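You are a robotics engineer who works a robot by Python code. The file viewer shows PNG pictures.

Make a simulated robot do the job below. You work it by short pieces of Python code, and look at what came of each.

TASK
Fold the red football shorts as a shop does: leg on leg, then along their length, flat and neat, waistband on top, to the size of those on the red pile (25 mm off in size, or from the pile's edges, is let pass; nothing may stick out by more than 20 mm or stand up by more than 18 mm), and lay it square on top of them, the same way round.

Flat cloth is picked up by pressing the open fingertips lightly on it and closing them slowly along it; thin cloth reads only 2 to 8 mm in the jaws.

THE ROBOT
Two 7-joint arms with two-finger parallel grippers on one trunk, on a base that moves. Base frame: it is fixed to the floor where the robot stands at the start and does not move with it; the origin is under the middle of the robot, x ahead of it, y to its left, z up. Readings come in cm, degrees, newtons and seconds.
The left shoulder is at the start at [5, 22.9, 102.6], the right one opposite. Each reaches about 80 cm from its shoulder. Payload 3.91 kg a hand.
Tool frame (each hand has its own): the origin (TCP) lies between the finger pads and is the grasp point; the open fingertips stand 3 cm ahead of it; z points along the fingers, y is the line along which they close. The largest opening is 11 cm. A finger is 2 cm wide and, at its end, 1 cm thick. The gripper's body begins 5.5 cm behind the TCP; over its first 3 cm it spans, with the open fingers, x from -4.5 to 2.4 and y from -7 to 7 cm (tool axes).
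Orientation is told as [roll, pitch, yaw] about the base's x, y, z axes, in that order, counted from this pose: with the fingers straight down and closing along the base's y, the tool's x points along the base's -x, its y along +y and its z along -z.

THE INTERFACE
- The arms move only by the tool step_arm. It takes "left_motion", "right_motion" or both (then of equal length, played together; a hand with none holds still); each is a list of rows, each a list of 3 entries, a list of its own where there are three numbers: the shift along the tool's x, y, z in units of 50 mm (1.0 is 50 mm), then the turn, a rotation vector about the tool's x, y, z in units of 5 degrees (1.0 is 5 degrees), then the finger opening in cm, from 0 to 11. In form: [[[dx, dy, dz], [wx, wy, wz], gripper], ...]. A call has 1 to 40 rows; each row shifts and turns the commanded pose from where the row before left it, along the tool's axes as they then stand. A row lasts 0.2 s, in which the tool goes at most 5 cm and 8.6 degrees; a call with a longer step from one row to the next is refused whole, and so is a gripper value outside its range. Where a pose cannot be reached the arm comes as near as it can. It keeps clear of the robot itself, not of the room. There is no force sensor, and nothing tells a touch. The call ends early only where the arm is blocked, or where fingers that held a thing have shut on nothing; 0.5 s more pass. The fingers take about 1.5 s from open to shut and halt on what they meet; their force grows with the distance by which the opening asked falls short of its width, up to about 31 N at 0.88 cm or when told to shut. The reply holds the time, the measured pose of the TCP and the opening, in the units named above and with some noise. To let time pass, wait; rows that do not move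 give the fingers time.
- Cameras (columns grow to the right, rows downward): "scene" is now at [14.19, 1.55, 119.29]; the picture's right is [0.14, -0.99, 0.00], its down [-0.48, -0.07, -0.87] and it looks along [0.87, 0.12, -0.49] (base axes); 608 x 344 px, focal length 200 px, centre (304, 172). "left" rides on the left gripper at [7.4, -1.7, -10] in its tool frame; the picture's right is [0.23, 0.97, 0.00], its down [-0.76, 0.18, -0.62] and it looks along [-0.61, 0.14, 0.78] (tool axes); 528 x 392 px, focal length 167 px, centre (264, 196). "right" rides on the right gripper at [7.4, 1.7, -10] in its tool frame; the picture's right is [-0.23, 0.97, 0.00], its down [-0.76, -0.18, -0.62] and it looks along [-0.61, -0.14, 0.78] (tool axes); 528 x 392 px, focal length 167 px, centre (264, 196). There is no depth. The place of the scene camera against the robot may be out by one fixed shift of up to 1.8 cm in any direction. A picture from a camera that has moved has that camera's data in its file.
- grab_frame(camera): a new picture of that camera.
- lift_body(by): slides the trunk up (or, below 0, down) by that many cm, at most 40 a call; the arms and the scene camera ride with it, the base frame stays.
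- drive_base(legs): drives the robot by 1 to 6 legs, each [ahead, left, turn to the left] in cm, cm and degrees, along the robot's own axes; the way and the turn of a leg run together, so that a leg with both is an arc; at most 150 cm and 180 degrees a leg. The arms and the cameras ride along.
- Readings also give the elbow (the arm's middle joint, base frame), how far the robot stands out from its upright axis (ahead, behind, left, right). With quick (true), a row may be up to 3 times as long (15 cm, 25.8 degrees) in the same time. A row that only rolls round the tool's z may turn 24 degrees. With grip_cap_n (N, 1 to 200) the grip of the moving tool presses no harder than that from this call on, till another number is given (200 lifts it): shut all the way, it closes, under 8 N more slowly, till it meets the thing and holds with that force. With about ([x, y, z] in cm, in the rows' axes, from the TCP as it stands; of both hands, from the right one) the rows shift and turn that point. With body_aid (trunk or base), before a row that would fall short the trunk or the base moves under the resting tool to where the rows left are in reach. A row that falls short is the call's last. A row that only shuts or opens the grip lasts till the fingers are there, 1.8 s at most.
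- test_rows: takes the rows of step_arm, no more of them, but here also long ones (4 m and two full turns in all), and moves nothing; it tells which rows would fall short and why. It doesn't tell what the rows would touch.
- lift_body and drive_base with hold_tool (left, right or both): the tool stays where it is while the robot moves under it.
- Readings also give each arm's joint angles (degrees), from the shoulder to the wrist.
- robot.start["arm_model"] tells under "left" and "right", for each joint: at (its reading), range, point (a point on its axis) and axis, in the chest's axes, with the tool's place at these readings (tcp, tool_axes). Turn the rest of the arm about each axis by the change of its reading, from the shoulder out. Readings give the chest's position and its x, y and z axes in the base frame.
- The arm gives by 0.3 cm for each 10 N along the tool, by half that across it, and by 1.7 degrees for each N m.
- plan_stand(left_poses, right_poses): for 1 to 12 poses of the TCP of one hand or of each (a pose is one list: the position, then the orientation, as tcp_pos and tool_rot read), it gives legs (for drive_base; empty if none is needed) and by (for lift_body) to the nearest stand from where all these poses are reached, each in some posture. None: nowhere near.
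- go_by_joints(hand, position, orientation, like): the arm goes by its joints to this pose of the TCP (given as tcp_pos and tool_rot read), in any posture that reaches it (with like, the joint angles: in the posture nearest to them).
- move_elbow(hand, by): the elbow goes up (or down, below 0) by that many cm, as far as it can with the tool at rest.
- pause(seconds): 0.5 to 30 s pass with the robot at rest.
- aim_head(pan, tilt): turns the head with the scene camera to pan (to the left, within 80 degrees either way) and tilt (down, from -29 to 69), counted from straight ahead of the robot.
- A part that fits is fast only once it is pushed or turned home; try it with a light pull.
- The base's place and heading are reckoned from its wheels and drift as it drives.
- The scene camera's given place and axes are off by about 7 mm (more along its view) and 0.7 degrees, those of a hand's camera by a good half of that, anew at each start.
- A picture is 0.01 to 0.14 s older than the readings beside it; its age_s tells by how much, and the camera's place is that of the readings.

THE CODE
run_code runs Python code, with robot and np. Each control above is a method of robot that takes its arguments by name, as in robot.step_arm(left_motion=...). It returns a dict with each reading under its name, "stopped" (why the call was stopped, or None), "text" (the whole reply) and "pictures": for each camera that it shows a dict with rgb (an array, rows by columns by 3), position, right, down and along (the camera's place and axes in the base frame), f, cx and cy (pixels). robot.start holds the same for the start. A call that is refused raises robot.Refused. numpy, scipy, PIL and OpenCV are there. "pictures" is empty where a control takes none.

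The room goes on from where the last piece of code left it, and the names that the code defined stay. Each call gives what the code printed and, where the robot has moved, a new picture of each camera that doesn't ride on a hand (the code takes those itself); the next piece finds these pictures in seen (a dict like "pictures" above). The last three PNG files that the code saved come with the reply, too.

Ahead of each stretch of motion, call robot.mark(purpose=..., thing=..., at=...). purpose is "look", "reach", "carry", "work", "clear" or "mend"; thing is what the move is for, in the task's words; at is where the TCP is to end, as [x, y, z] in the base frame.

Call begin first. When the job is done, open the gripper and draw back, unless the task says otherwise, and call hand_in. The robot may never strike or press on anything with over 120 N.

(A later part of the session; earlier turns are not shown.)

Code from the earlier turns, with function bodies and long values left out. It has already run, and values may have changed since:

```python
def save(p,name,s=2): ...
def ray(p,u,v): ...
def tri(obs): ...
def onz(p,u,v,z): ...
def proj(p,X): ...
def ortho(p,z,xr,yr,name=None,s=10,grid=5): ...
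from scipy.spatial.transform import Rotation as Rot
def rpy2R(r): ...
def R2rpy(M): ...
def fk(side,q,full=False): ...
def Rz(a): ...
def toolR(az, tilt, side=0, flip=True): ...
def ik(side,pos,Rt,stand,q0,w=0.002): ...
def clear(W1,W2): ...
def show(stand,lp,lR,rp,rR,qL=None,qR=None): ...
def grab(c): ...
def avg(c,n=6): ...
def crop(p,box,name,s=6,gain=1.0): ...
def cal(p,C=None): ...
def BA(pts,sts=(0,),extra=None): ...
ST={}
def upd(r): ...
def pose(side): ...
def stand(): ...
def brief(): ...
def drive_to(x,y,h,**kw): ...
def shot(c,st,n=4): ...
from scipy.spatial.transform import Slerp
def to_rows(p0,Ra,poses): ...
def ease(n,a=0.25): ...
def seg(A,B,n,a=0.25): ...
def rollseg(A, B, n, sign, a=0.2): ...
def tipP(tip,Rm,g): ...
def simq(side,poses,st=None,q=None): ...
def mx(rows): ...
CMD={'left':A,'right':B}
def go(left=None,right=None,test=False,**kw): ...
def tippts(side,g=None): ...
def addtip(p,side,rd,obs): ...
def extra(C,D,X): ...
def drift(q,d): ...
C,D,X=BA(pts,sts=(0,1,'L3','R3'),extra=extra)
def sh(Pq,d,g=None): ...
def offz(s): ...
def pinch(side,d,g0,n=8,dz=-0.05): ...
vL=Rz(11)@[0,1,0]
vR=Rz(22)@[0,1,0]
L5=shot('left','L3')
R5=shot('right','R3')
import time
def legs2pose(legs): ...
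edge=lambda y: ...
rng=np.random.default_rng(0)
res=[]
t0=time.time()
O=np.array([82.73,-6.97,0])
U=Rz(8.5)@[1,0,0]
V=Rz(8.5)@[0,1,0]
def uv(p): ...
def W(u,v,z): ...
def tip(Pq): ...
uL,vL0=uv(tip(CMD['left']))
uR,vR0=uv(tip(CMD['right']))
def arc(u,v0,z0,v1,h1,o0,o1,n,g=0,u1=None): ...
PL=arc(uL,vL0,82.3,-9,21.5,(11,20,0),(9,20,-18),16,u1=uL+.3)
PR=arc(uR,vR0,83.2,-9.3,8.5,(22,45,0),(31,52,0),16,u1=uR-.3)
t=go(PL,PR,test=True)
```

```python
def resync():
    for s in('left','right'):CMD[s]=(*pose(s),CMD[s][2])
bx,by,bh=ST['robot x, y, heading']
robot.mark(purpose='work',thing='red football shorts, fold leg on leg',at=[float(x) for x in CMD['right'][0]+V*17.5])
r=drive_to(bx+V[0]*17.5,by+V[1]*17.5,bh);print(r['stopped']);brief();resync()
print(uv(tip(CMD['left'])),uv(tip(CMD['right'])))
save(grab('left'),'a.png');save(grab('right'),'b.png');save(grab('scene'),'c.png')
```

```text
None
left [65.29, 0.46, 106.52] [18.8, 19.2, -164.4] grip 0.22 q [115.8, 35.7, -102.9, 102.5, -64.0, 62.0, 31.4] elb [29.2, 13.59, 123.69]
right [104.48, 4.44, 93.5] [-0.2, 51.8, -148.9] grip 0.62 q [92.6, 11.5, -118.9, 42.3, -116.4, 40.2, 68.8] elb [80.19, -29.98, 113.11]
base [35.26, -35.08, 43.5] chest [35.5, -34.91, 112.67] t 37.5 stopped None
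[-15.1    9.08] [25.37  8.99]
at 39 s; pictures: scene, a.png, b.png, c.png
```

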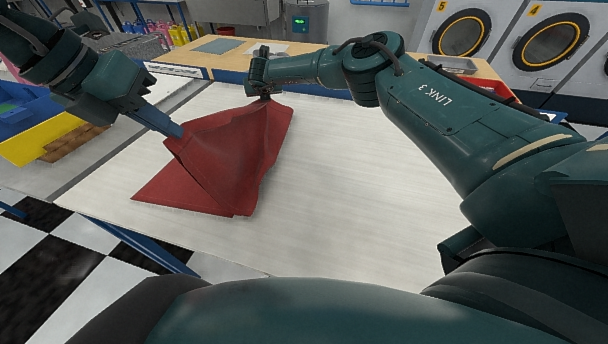

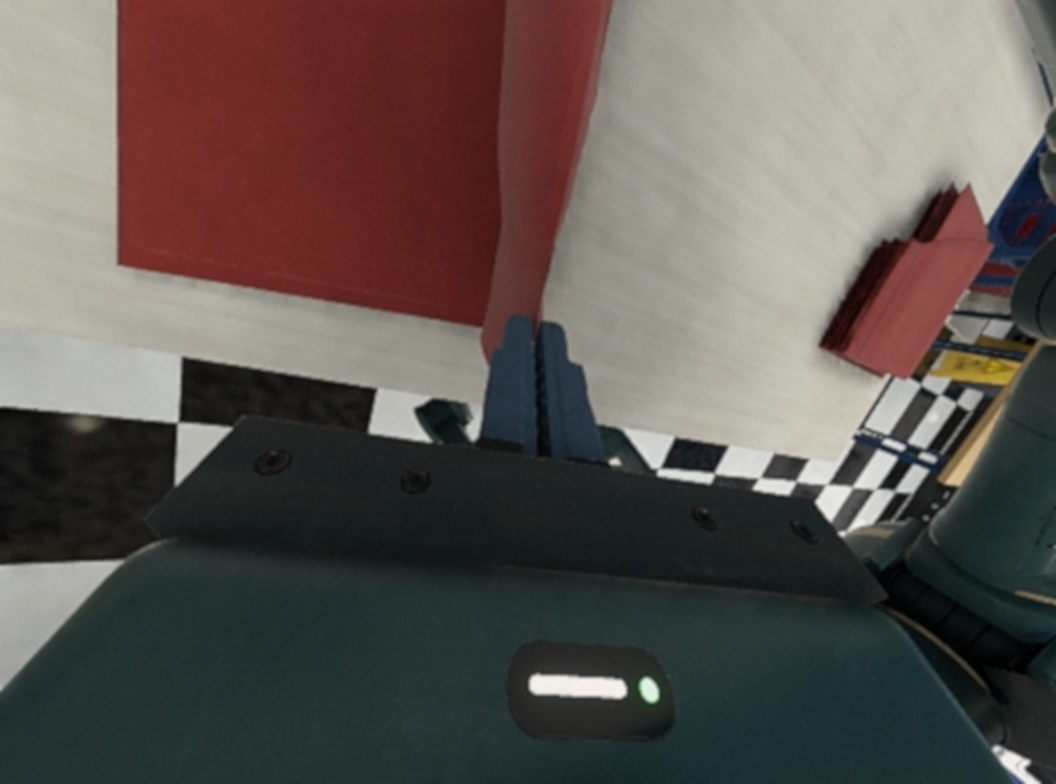

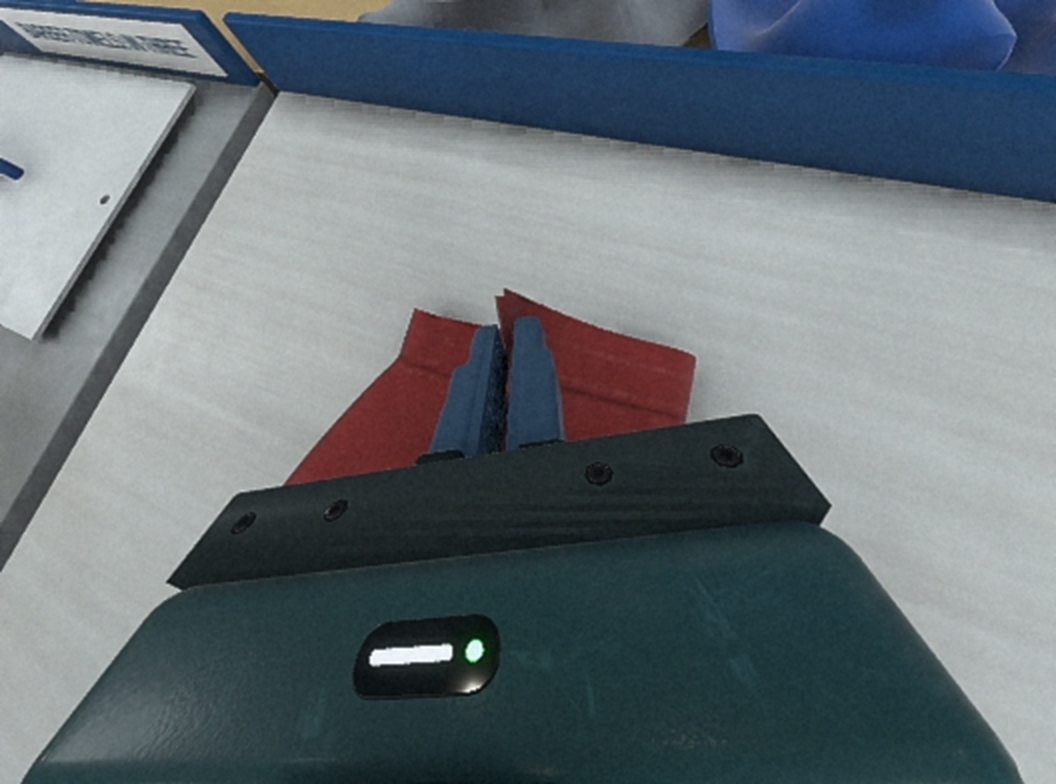

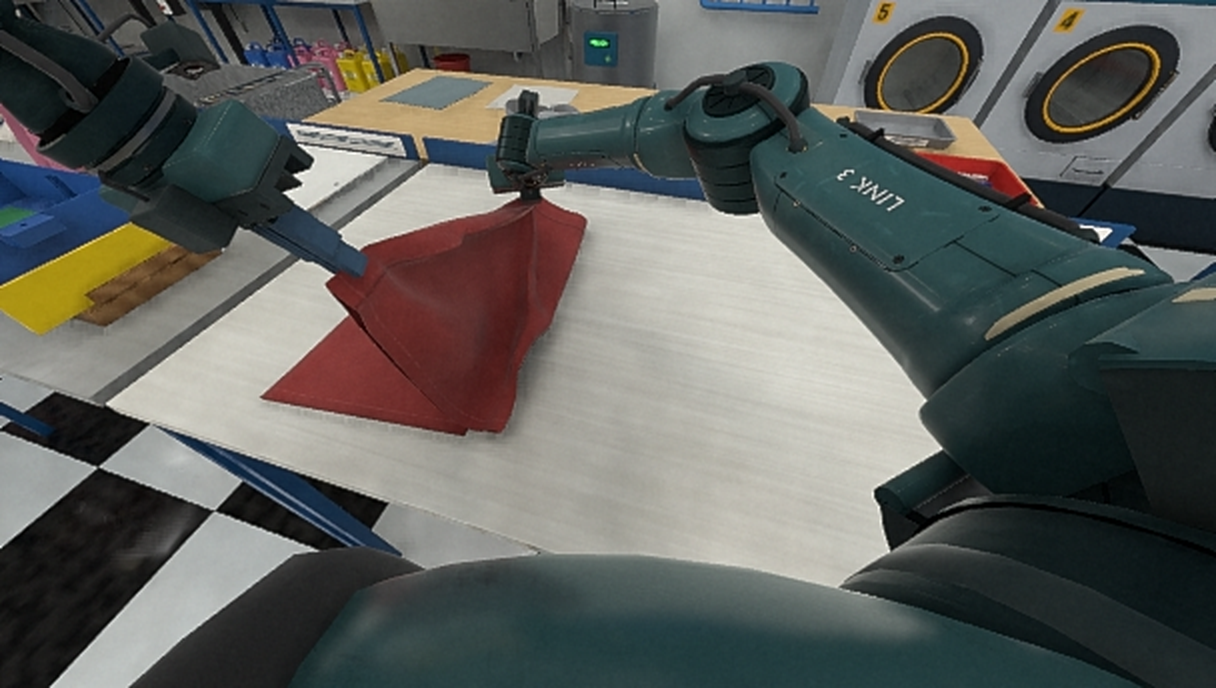

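```python
qL=ST['left_joint angles'];qR=ST['right_joint angles']
for y in(-28,-20,-11):
    qL,qR=show((34.5,y,43.5,112.6),CMD['left'][0],CMD['left'][1],CMD['right'][0],CMD['right'][1],qL,qR)
el=tipP(W(-15.4,26,84),toolR(6,20,-40),0);er=tipP(W(25.6,14.5,84.5),toolR(-3,42,-25),0)
show((34.4,-11,43.5,112.6),el[0],el[1],er[0],er[1],qL,qR)
robot.mark(purpose='work',thing='red football shorts, fold leg on leg',at=[float(x) for x in CMD['right'][0]])
r=drive_to(34.3,-11,43.5,hold_tool='both');print(r['text']);resync()
print(uv(tip(CMD['left'])),uv(tip(CMD['right'])))
S6=shot('scene',6);L6=shot('left',6);R6=shot('right',6)
save(L6,'a.png');save(R6,'b.png');save(S6,'c.png')
```

```text
(34.5, -28, 43.5, 112.6) clear 26.3
   L [ 119.   29. -103.  107.  -66.   58.   44.] err 0.00 elbow [ 31.  19. 126.] wrist [ 58.   5. 124.]
   R [  99.   25. -123.   63. -125.   41.   80.] err 0.00 elbow [ 83. -30. 116.] wrist [ 92.  -3. 105.]
(34.5, -20, 43.5, 112.6) clear 26.5
   L [ 122.   19. -102.  112.  -69.   53.   58.] err 0.00 elbow [ 35.  24. 128.] wrist [ 58.   5. 124.]
   R [ 104.   40. -127.   82. -134.   42.   86.] err 0.00 elbow [ 84. -30. 117.] wrist [ 92.  -3. 105.]
(34.5, -11, 43.5, 112.6) clear 26.5
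   L [127.   6. -99. 112. -70.  50.  73.] err 0.00 elbow [ 40.  27. 131.] wrist [ 58.   5. 124.]
   R [ 109.   56. -130.   96. -141.   41.   85.] err 0.00 elbow [ 84. -30. 118.] wrist [ 92.  -3. 105.]
(34.4, -11, 43.5, 112.6) clear 31.0
   L [  87.   38. -110.  105.  -63.   35.   16.] err 0.01 elbow [ 29.  39. 111.] wrist [ 55.  29. 100.]
   R [  89.   10. -128.   40. -109.   77.   76.] err 0.00 elbow [ 79.  -6. 111.] wrist [92. 19. 99.]
time_s: 44.4
left_tcp_pos: [65.33, 1.32, 106.46]
left_tool_rot: [19.0, 19.1, -164.6]
left_grip_width: 0.22
left_joint angles: [126.4, 6.0, -99.1, 111.6, -70.3, 49.8, 72.9]
left_elbow: [39.59, 28.4, 130.79]
right_tcp_pos: [104.45, 5.14, 93.44]
right_tool_rot: [0.2, 52.0, -148.6]
right_grip_width: 0.62
right_joint angles: [107.9, 57.1, -128.3, 96.4, -141.3, 42.2, 84.1]
right_elbow: [84.01, -29.12, 116.99]
trunk travel left (down, up): [-34.6, 15.7]
robot x, y, heading: [34.6, -9.48, 43.5]
stands out: [64.0, 30.0, 30.0, 55.0]
chest position: [34.45, -10.0, 112.61]
chest axes: [[0.7237, 0.6901, 0.0001], [-0.6901, 0.7237, 0.0003], [0.0001, -0.0003, 1.0]]
head pan, tilt: [-25.0, 48.0]
[-14.94   9.91] [25.45  9.68]
at 45 s; pictures: scene, a.png, b.png, c.png
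```

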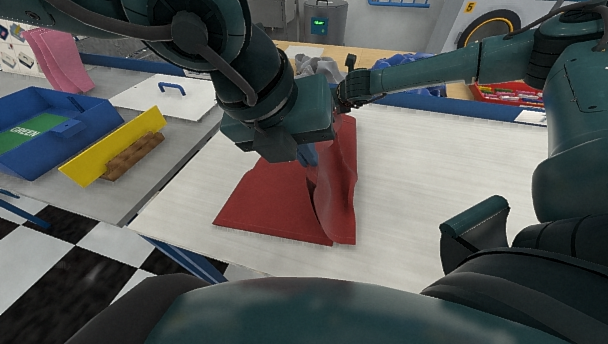

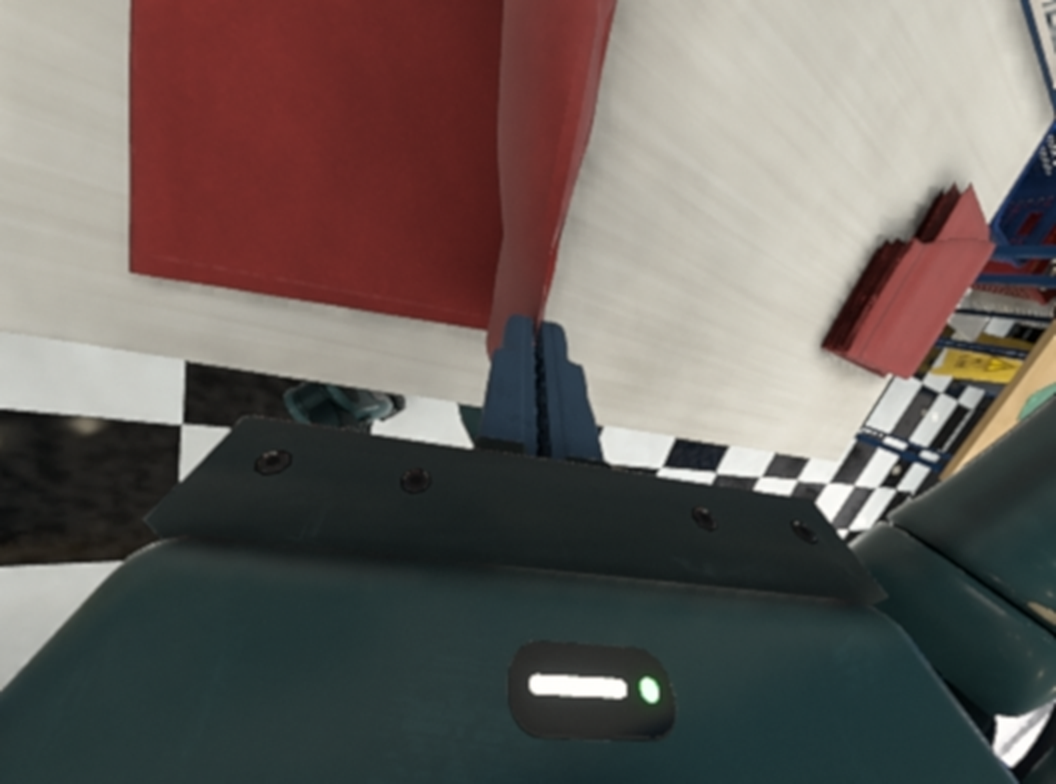

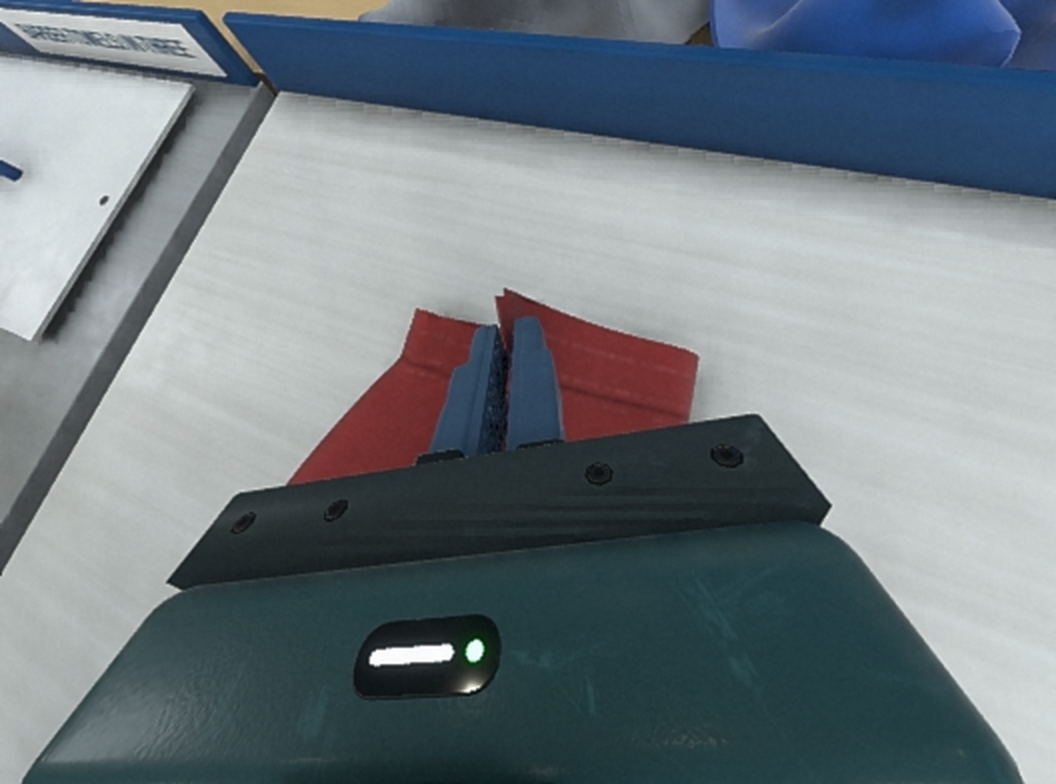

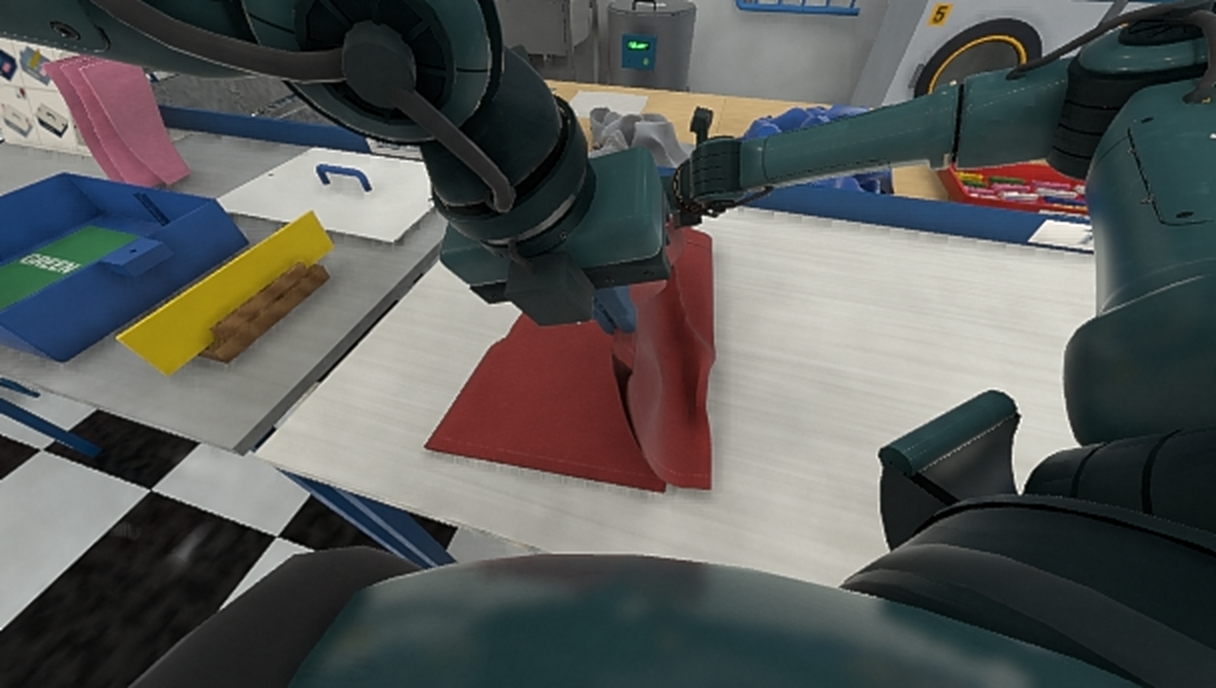

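```python
ZT=82.3
print('hemLO',uv(onz(cal(L6),65,135.5,82.8)),uv(onz(cal(S6),212.2,223.2,82.8)),'before',uv(X['hemLO']))
print('hemLI',uv(onz(cal(S6),333,245.5,82.5)),'before',uv(X['hemLI']))
print('hemRI',uv(onz(cal(S6),355.5,244.5,82.5)),'before',uv(X['hemRI']),uv(X['hemRO']))
for z in(83,83.5,84):print('waistL',z,uv(onz(cal(R6),208,154.5,z)),uv(onz(cal(R6),201,179,z-.5)),'fold',uv(onz(cal(R6),349,177,z)))
print('before',uv(X['waistL']),uv(X['waistR']),uv(X['waistRb']),uv(X['seamTop']))
def orthoUV(p,z,ur,vr,name=None,s=12,grid=5,gain=1.):
    q=cal(p);M=Rz(-8.5);q['position']=M@(q['position']-O)
    for k in('right','down','along'):q[k]=M@q[k]
    q['rgb']=np.clip(q['rgb']*float(gain),0,255).astype('u1')
    return ortho(q,z,ur,vr,name,s,grid)
orthoUV(S6,82.6,(-30,40),(-15,45),'a.png');orthoUV(R6,83.2,(0,40),(-15,45),'b.png',s=16);orthoUV(L6,82.5,(-30,10),(-15,45),'c.png',s=16);
```

```text
hemLO [-17.93  32.18] [-18.13  32.62] before [-18.58  31.27]
hemLI [-18.3    4.36] before [-18.63   3.62]
hemRI [-17.21  -0.45] before [-18.64  -3.17] [-18.84 -31.17]
waistL 83 [29.2  20.93] [25.25 21.08] fold [29.6   0.33]
waistL 83.5 [29.02 20.57] [25.16 20.73] fold [29.41  0.44]
waistL 84 [28.84 20.22] [25.07 20.38] fold [29.22  0.55]
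before [28.54 18.84] [ 28.61 -19.54] [ 25.18 -19.53] [22.82  0.17]
at 45 s; pictures: a.png, b.png, c.png
```

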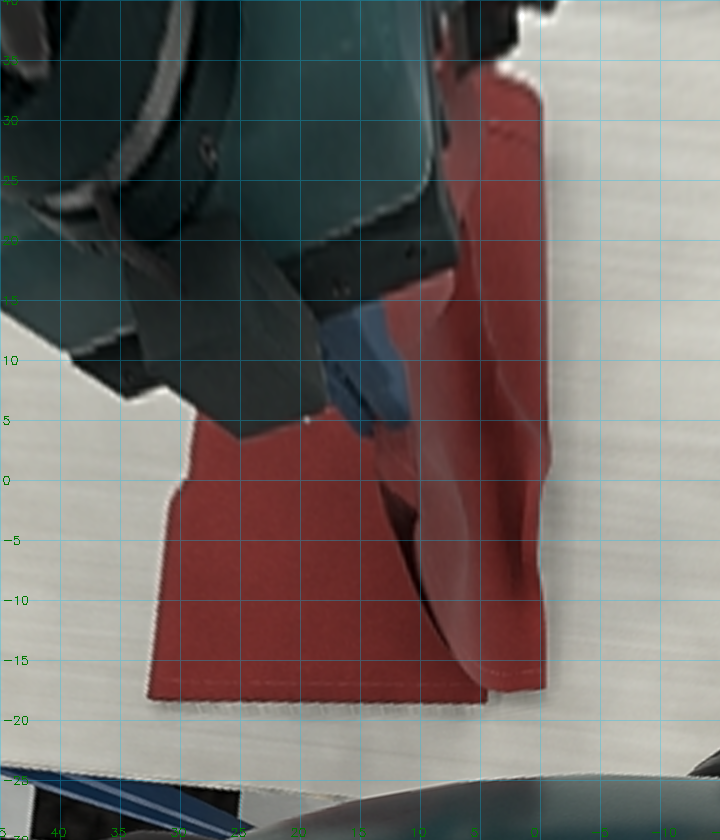

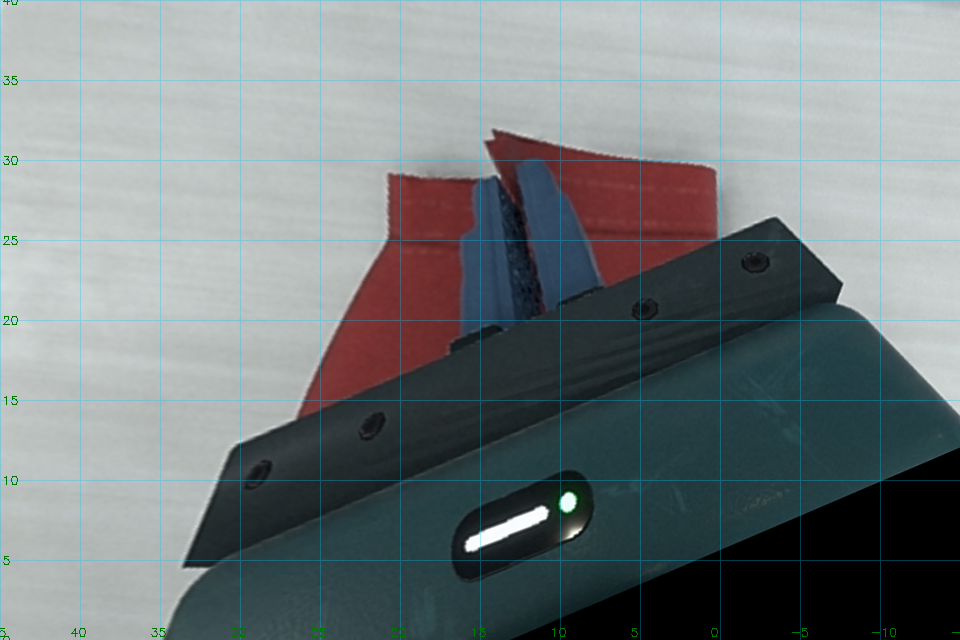

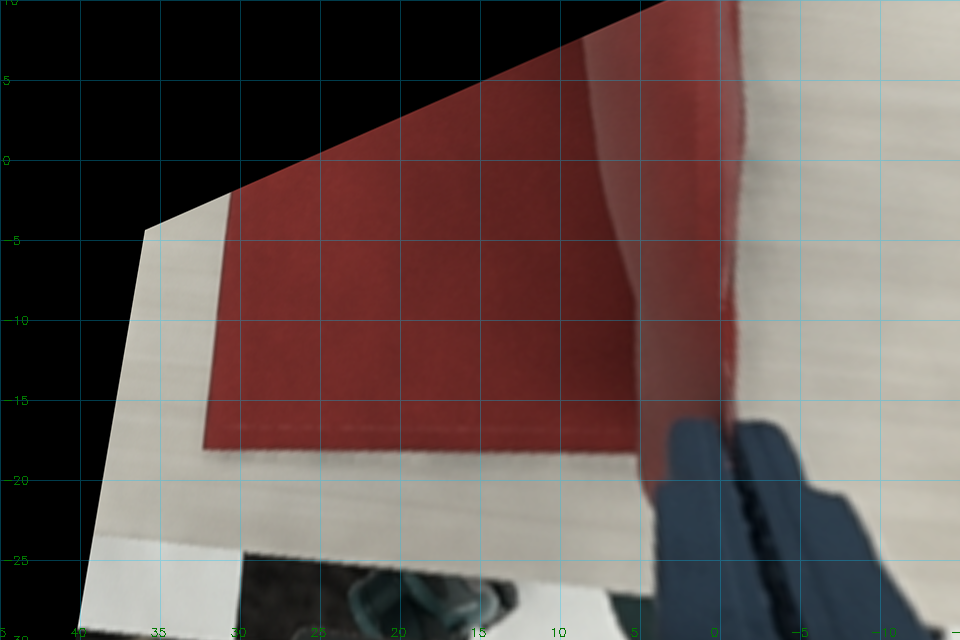

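```python
def arc2(side,vc,z0,u1,v1,z1,o0,o1,n,g=0):
    t0=tip(CMD[side]);u0,v0=uv(t0)
    a0=np.arctan2(t0[2]-z0,v0-vc);a1=np.arctan2(z1-z0,v1-vc);r0=np.hypot(t0[2]-z0,v0-vc);r1=np.hypot(z1-z0,v1-vc)
    sl=Slerp([0,1],Rot.from_matrix([CMD[side][1],toolR(*o1)]));out=[]
    for t in ease(n):
        a=a0+(a1-a0)*t;r=r0+(r1-r0)*t
        out.append(tipP(W(u0+(u1-u0)*t,vc+r*np.cos(a),z0+r*np.sin(a)),sl(min(t,1)).as_matrix(),g))
    return out
PL=arc2('left',1,82.3,-15,26.4,84.4,None,(6,20,-40),18)
PR=arc2('right',1,83.2,26.1,15.0,85.2,None,(0,43,-24),18)
t=go(PL,PR,test=True)
if 'every row' in t['text']:
    robot.mark(purpose='work',thing='red football shorts, fold leg on leg',at=[float(x) for x in PR[-1][0]])
    r=go(PL,PR);brief()
    S7=shot('scene',6);L7=shot('left',6);R7=shot('right',6)
    save(L7,'a.png');save(R7,'b.png');save(S7,'c.png')
```

```text
every row is in reach [(np.float64(2.1), np.float64(1.6)), (np.float64(0.8), np.float64(3.1))]
left off [-0.04 -0.02  0.03] [ 0.1 -0.2  0. ] grip 0.22 tip [63.96 16.91 84.43]
right off [-0.    0.06 -0.01] [ 0.2  0.  -0.1] grip 0.6 tip [106.32  11.79  85.18]
left [62.74, 18.6, 86.59] [41.7, 15.4, -160.8] grip 0.22 q [84.3, 37.8, -106.1, 105.8, -67.4, 36.6, 19.7] elb [28.71, 40.31, 109.59]
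right [104.28, 12.68, 87.19] [31.1, 38.6, -159.5] grip 0.6 q [89.2, 16.5, -121.3, 48.5, -117.7, 77.8, 78.0] elb [80.7, -7.39, 111.2]
base [34.59, -9.47, 43.5] chest [34.45, -9.95, 112.67] t 48.9 stopped None
at 49 s; pictures: scene, a.png, b.png, c.png
```

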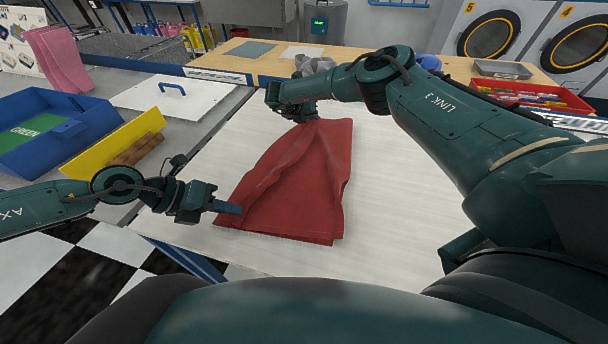

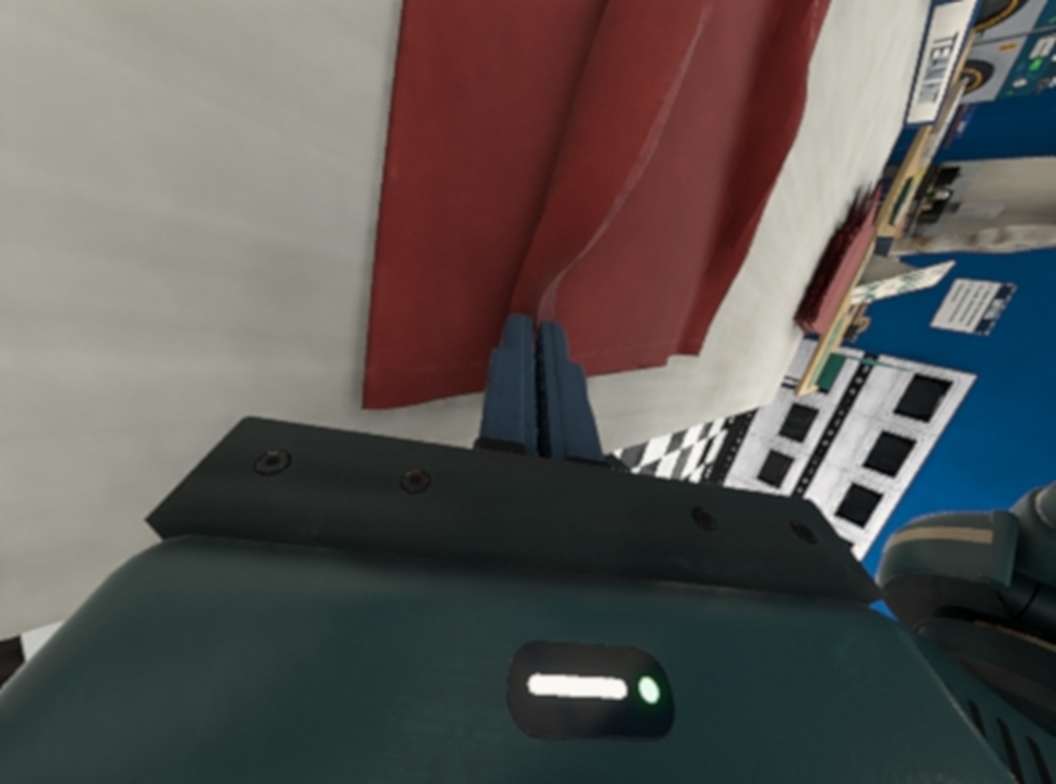

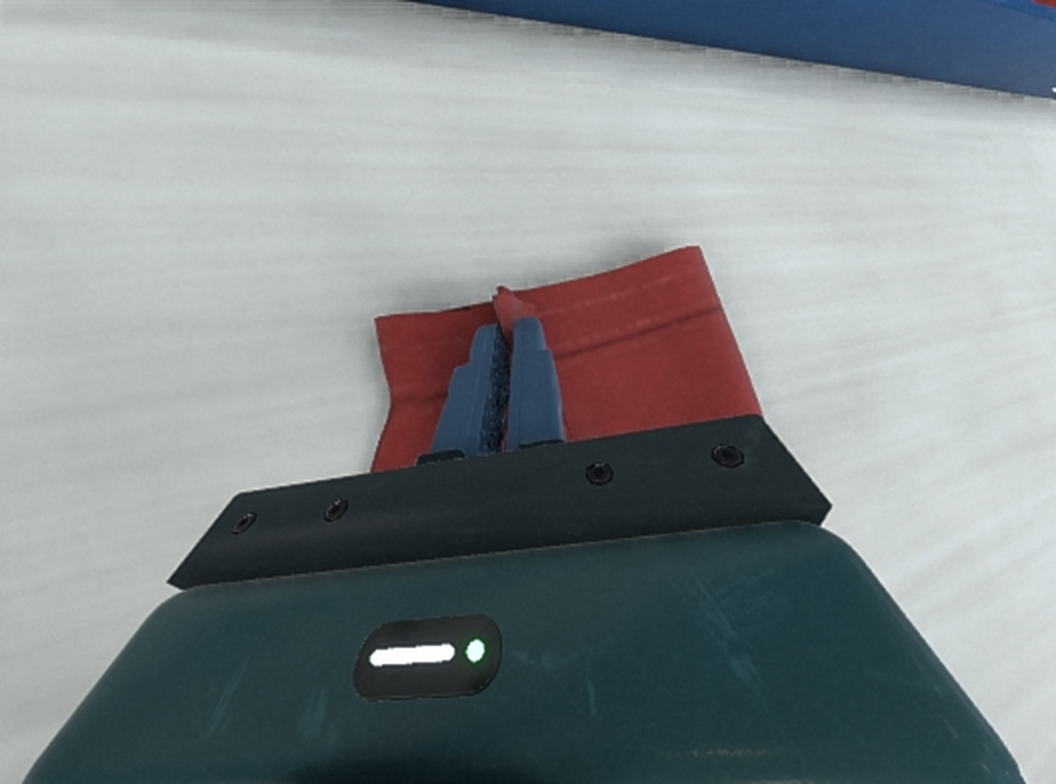

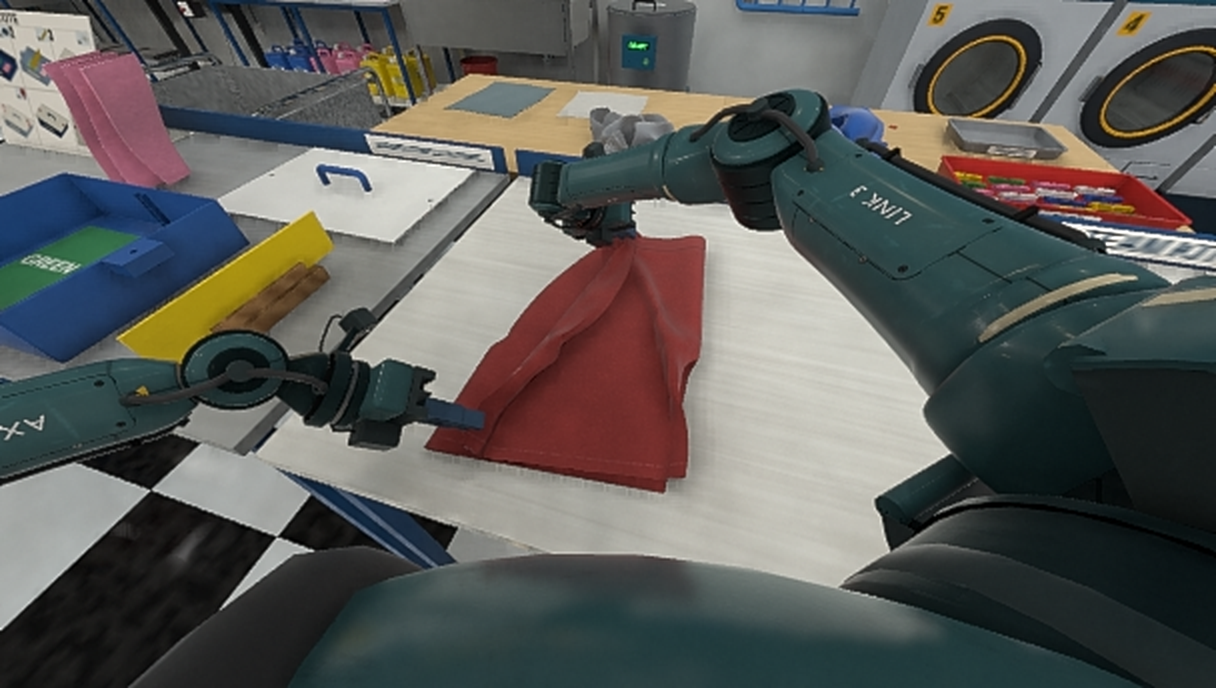

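```python
orthoUV(S7,82.8,(-27,37),(-12,42),'a.png',s=16,gain=1.5);orthoUV(R7,83.3,(10,40),(-8,32),'b.png',s=24,gain=1.4);crop(S7,(200,105,370,255),'c.png',7,1.6)
```

```text
at 49 s; pictures: a.png, b.png, c.png
```

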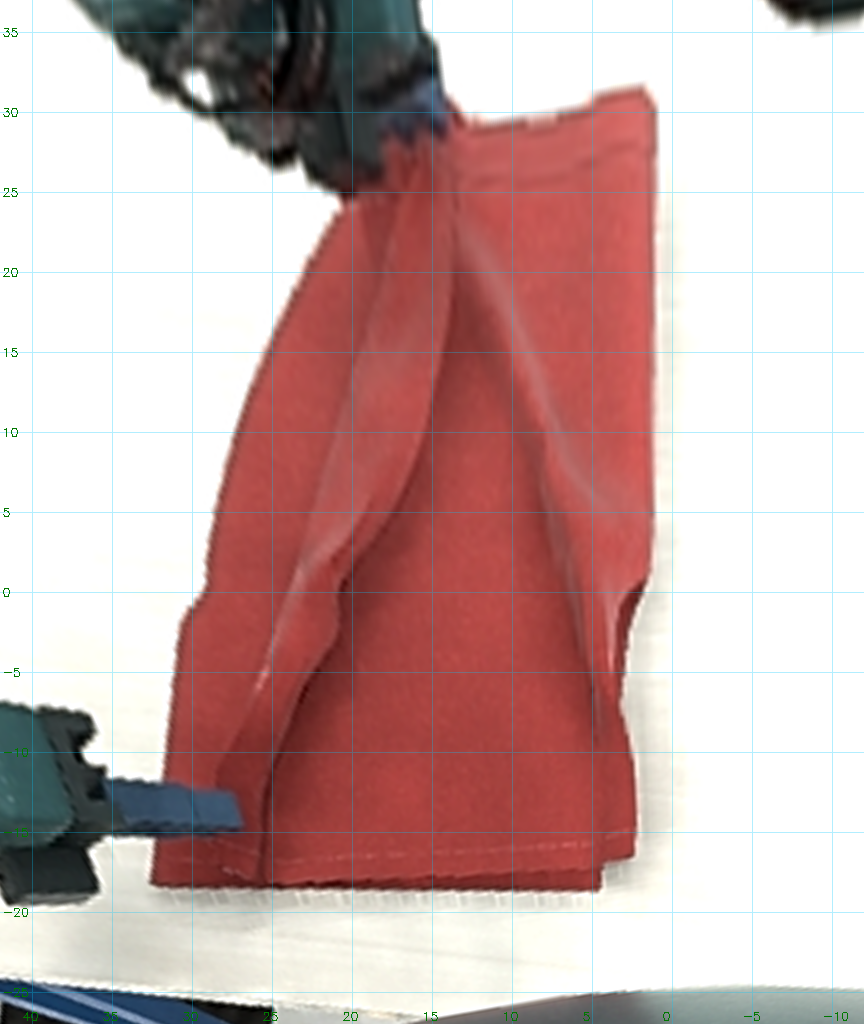

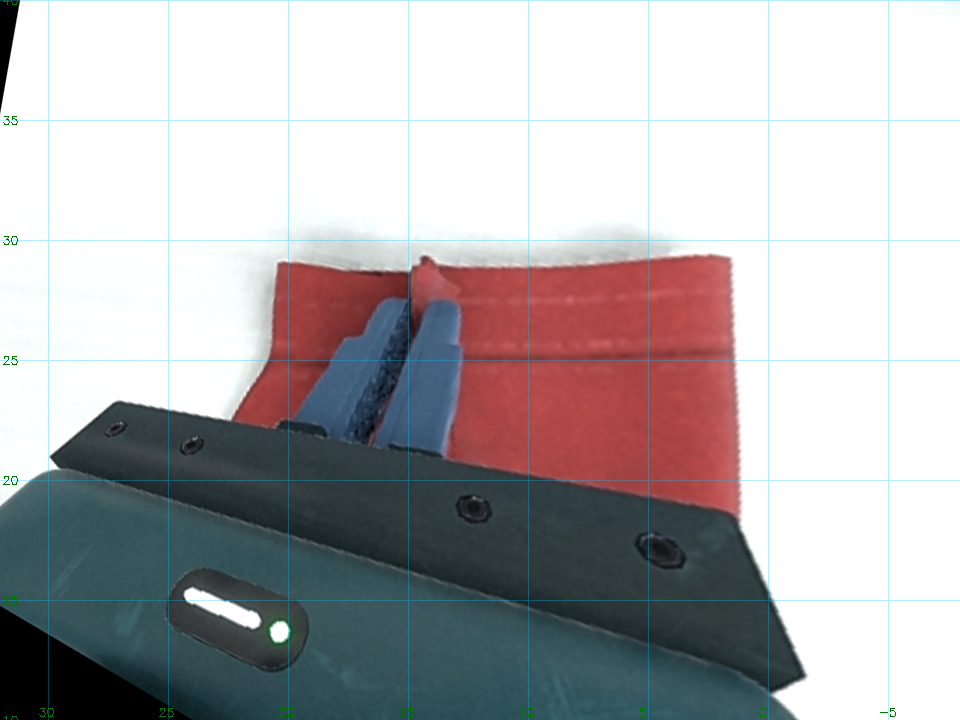

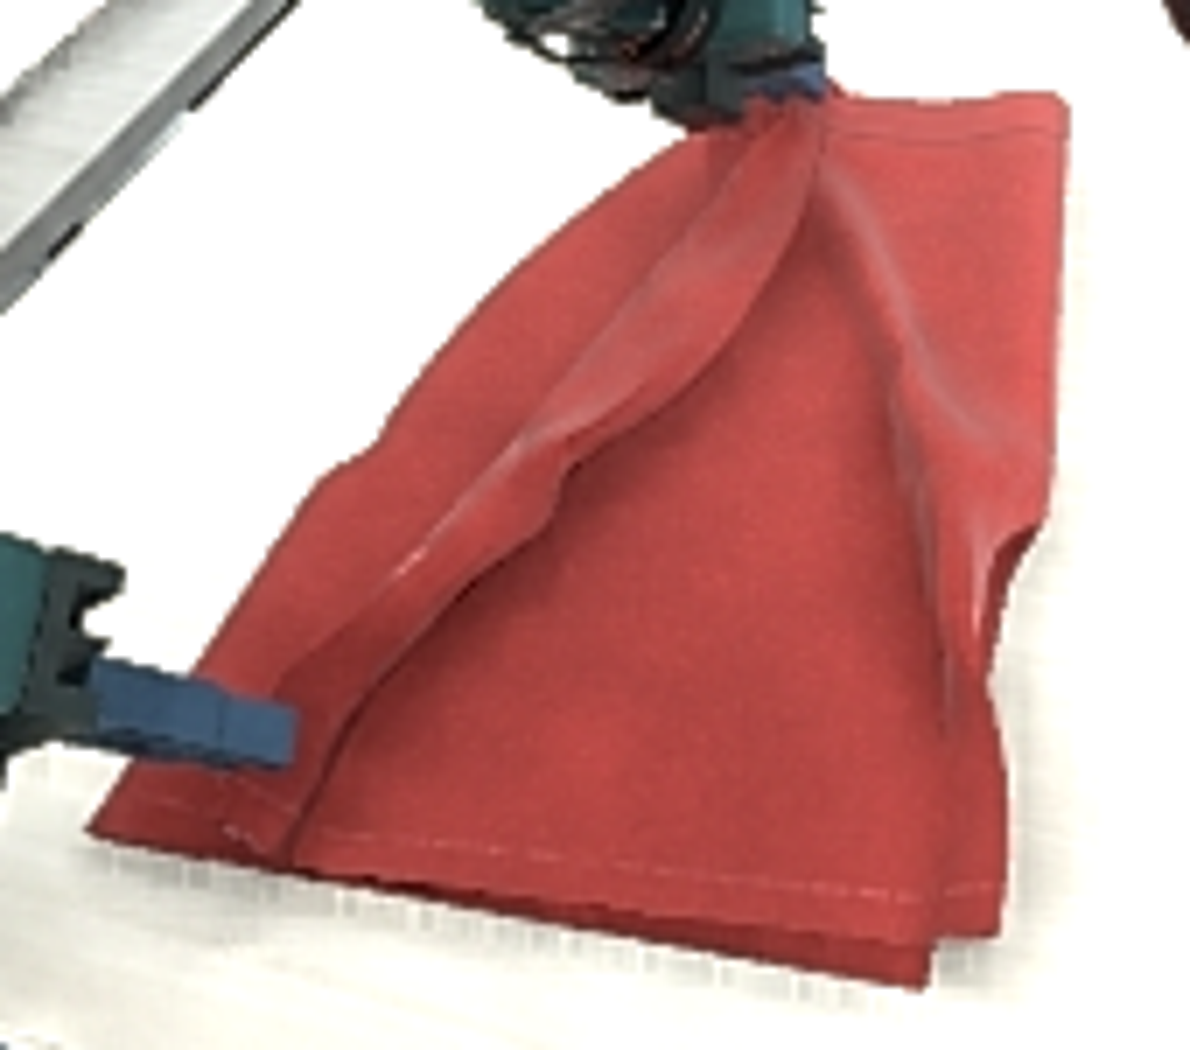

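```python
EL=sh(CMD['left'],V*2.1-U*.8+[0,0,-.2]);ER=sh(CMD['right'],V*.5+[0,0,-.2])
robot.mark(purpose='work',thing='red football shorts, line up the legs',at=[float(x) for x in EL[0]])
r=go(seg(CMD['left'],EL,5),seg(CMD['right'],ER,5))
S7=shot('scene',6);L7=shot('left',6);R7=shot('right',6)
orthoUV(S7,82.8,(-27,37),(-12,42),'a.png',s=16,gain=1.5);orthoUV(R7,83.3,(10,40),(-8,32),'b.png',s=24,gain=1.4);save(L7,'c.png')
```

```text
left off [0.02 0.   0.04] [0.  0.1 0.2] grip 0.22 tip [62.91 18.89 84.24]
right off [-0.04  0.11 -0.  ] [ 0.3  0.  -0.1] grip 0.6 tip [106.21  12.33  84.99]
at 50 s; pictures: scene, a.png, b.png, c.png
```

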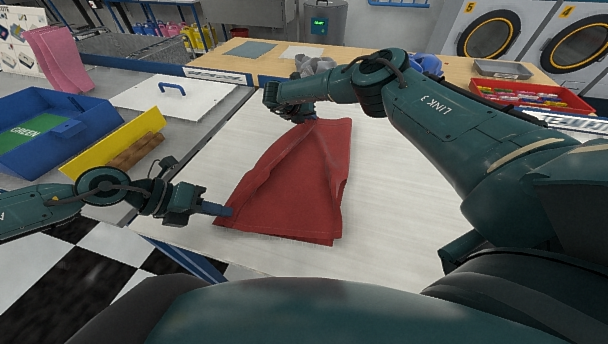

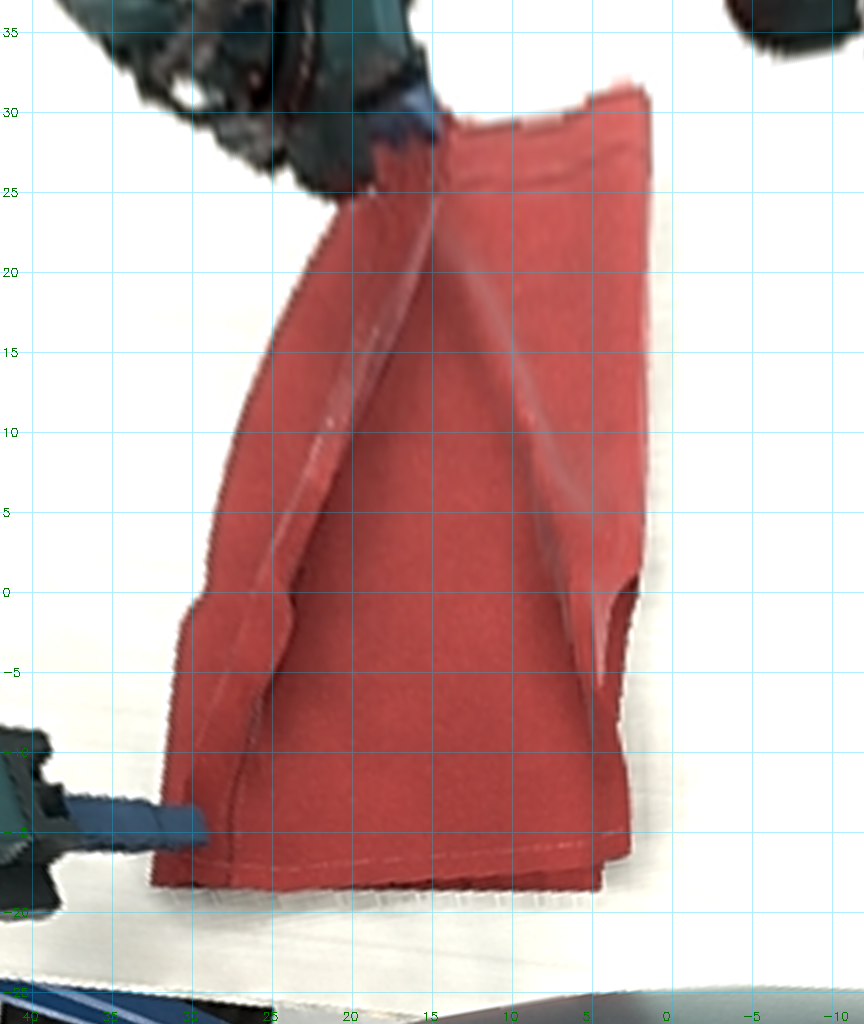

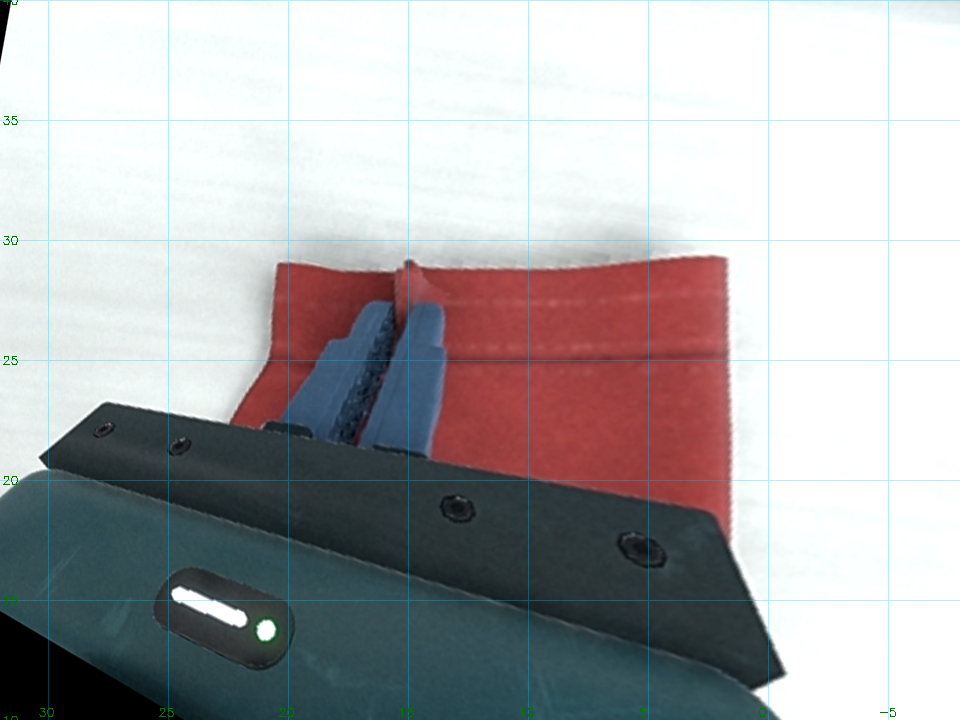

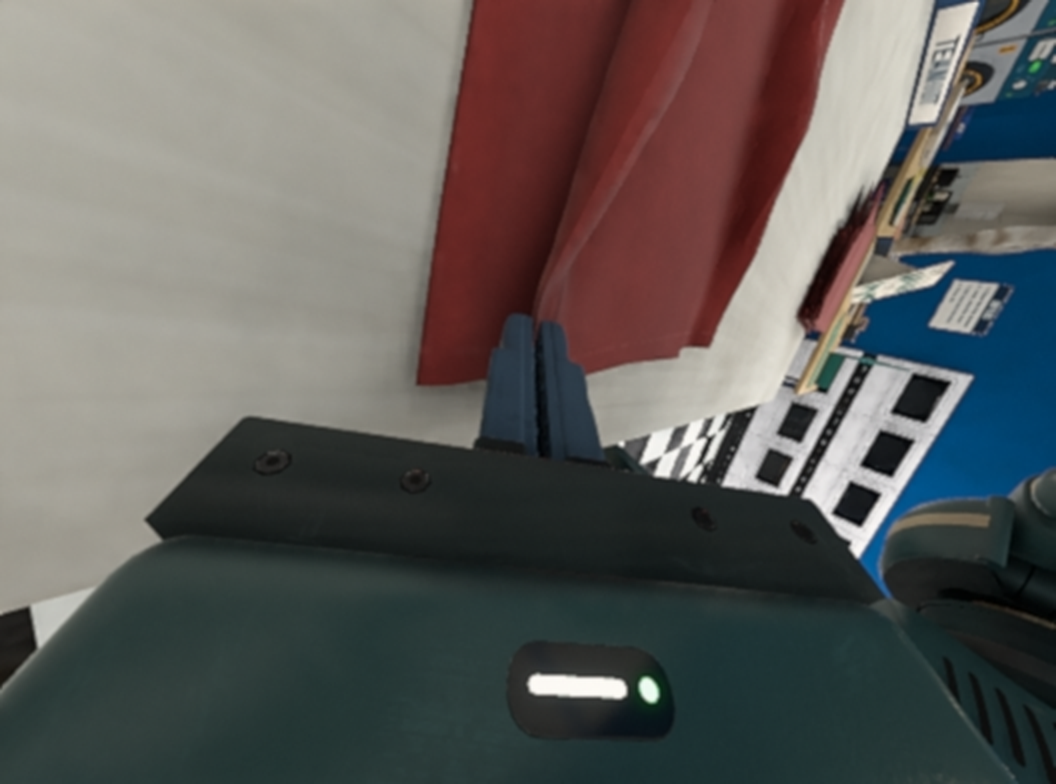

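```python
def release(side,out,g=2.0,d=6,up=4):
    P0=CMD[side];y=P0[1][:,1]*np.sign(P0[1][2,1]);g0=ST[side+'_grip_width']
    P1=sh(P0,y*(g-g0)/2,g);P2=sh(P1,out*d+[0,0,.3]);P3=sh(P2,out*1.5+[0,0,up])
    return [sh(P0,y*(g-g0)/4,g),P1]+seg(P1,P2,6,.15)+seg(P2,P3,3,.1)
PL=release('left',V);PR=release('right',V,d=5.5)
t=go(PL,PR,test=True)
if 'every row' in t['text']:
    robot.mark(purpose='clear',thing='red football shorts',at=[float(x) for x in PL[-1][0]])
    r=go(PL,PR);brief()
    S8=shot('scene',6);L8=shot('left',6);R8=shot('right',6)
    orthoUV(S8,82.8,(-27,37),(-12,42),'a.png',s=16,gain=1.5);save(R8,'b.png');save(L8,'c.png')
```

```text
every row is in reach [(np.float64(1.4), np.float64(0.0)), (np.float64(1.4), np.float64(0.0))]
left off [0.02 0.06 0.1 ] [0.  0.1 0.2] grip 2.02 tip [61.87 25.69 89.17]
right off [-0.    0.1  -0.04] [0.3 0.2 0.1] grip 2.0 tip [105.21  18.61  89.54]
left [60.66, 27.38, 91.33] [41.7, 15.1, -160.6] grip 2.02 q [87.0, 47.4, -99.7, 100.1, -55.6, 51.3, 6.1] elb [23.68, 41.09, 111.1]
right [103.17, 19.49, 91.55] [30.9, 38.5, -159.4] grip 2.0 q [86.2, -1.6, -117.4, 17.6, -113.8, 78.1, 62.1] elb [74.41, 0.1, 109.61]
base [34.6, -9.47, 43.5] chest [34.45, -9.96, 112.55] t 53.2 stopped None
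at 53 s; pictures: scene, a.png, b.png, c.png
```

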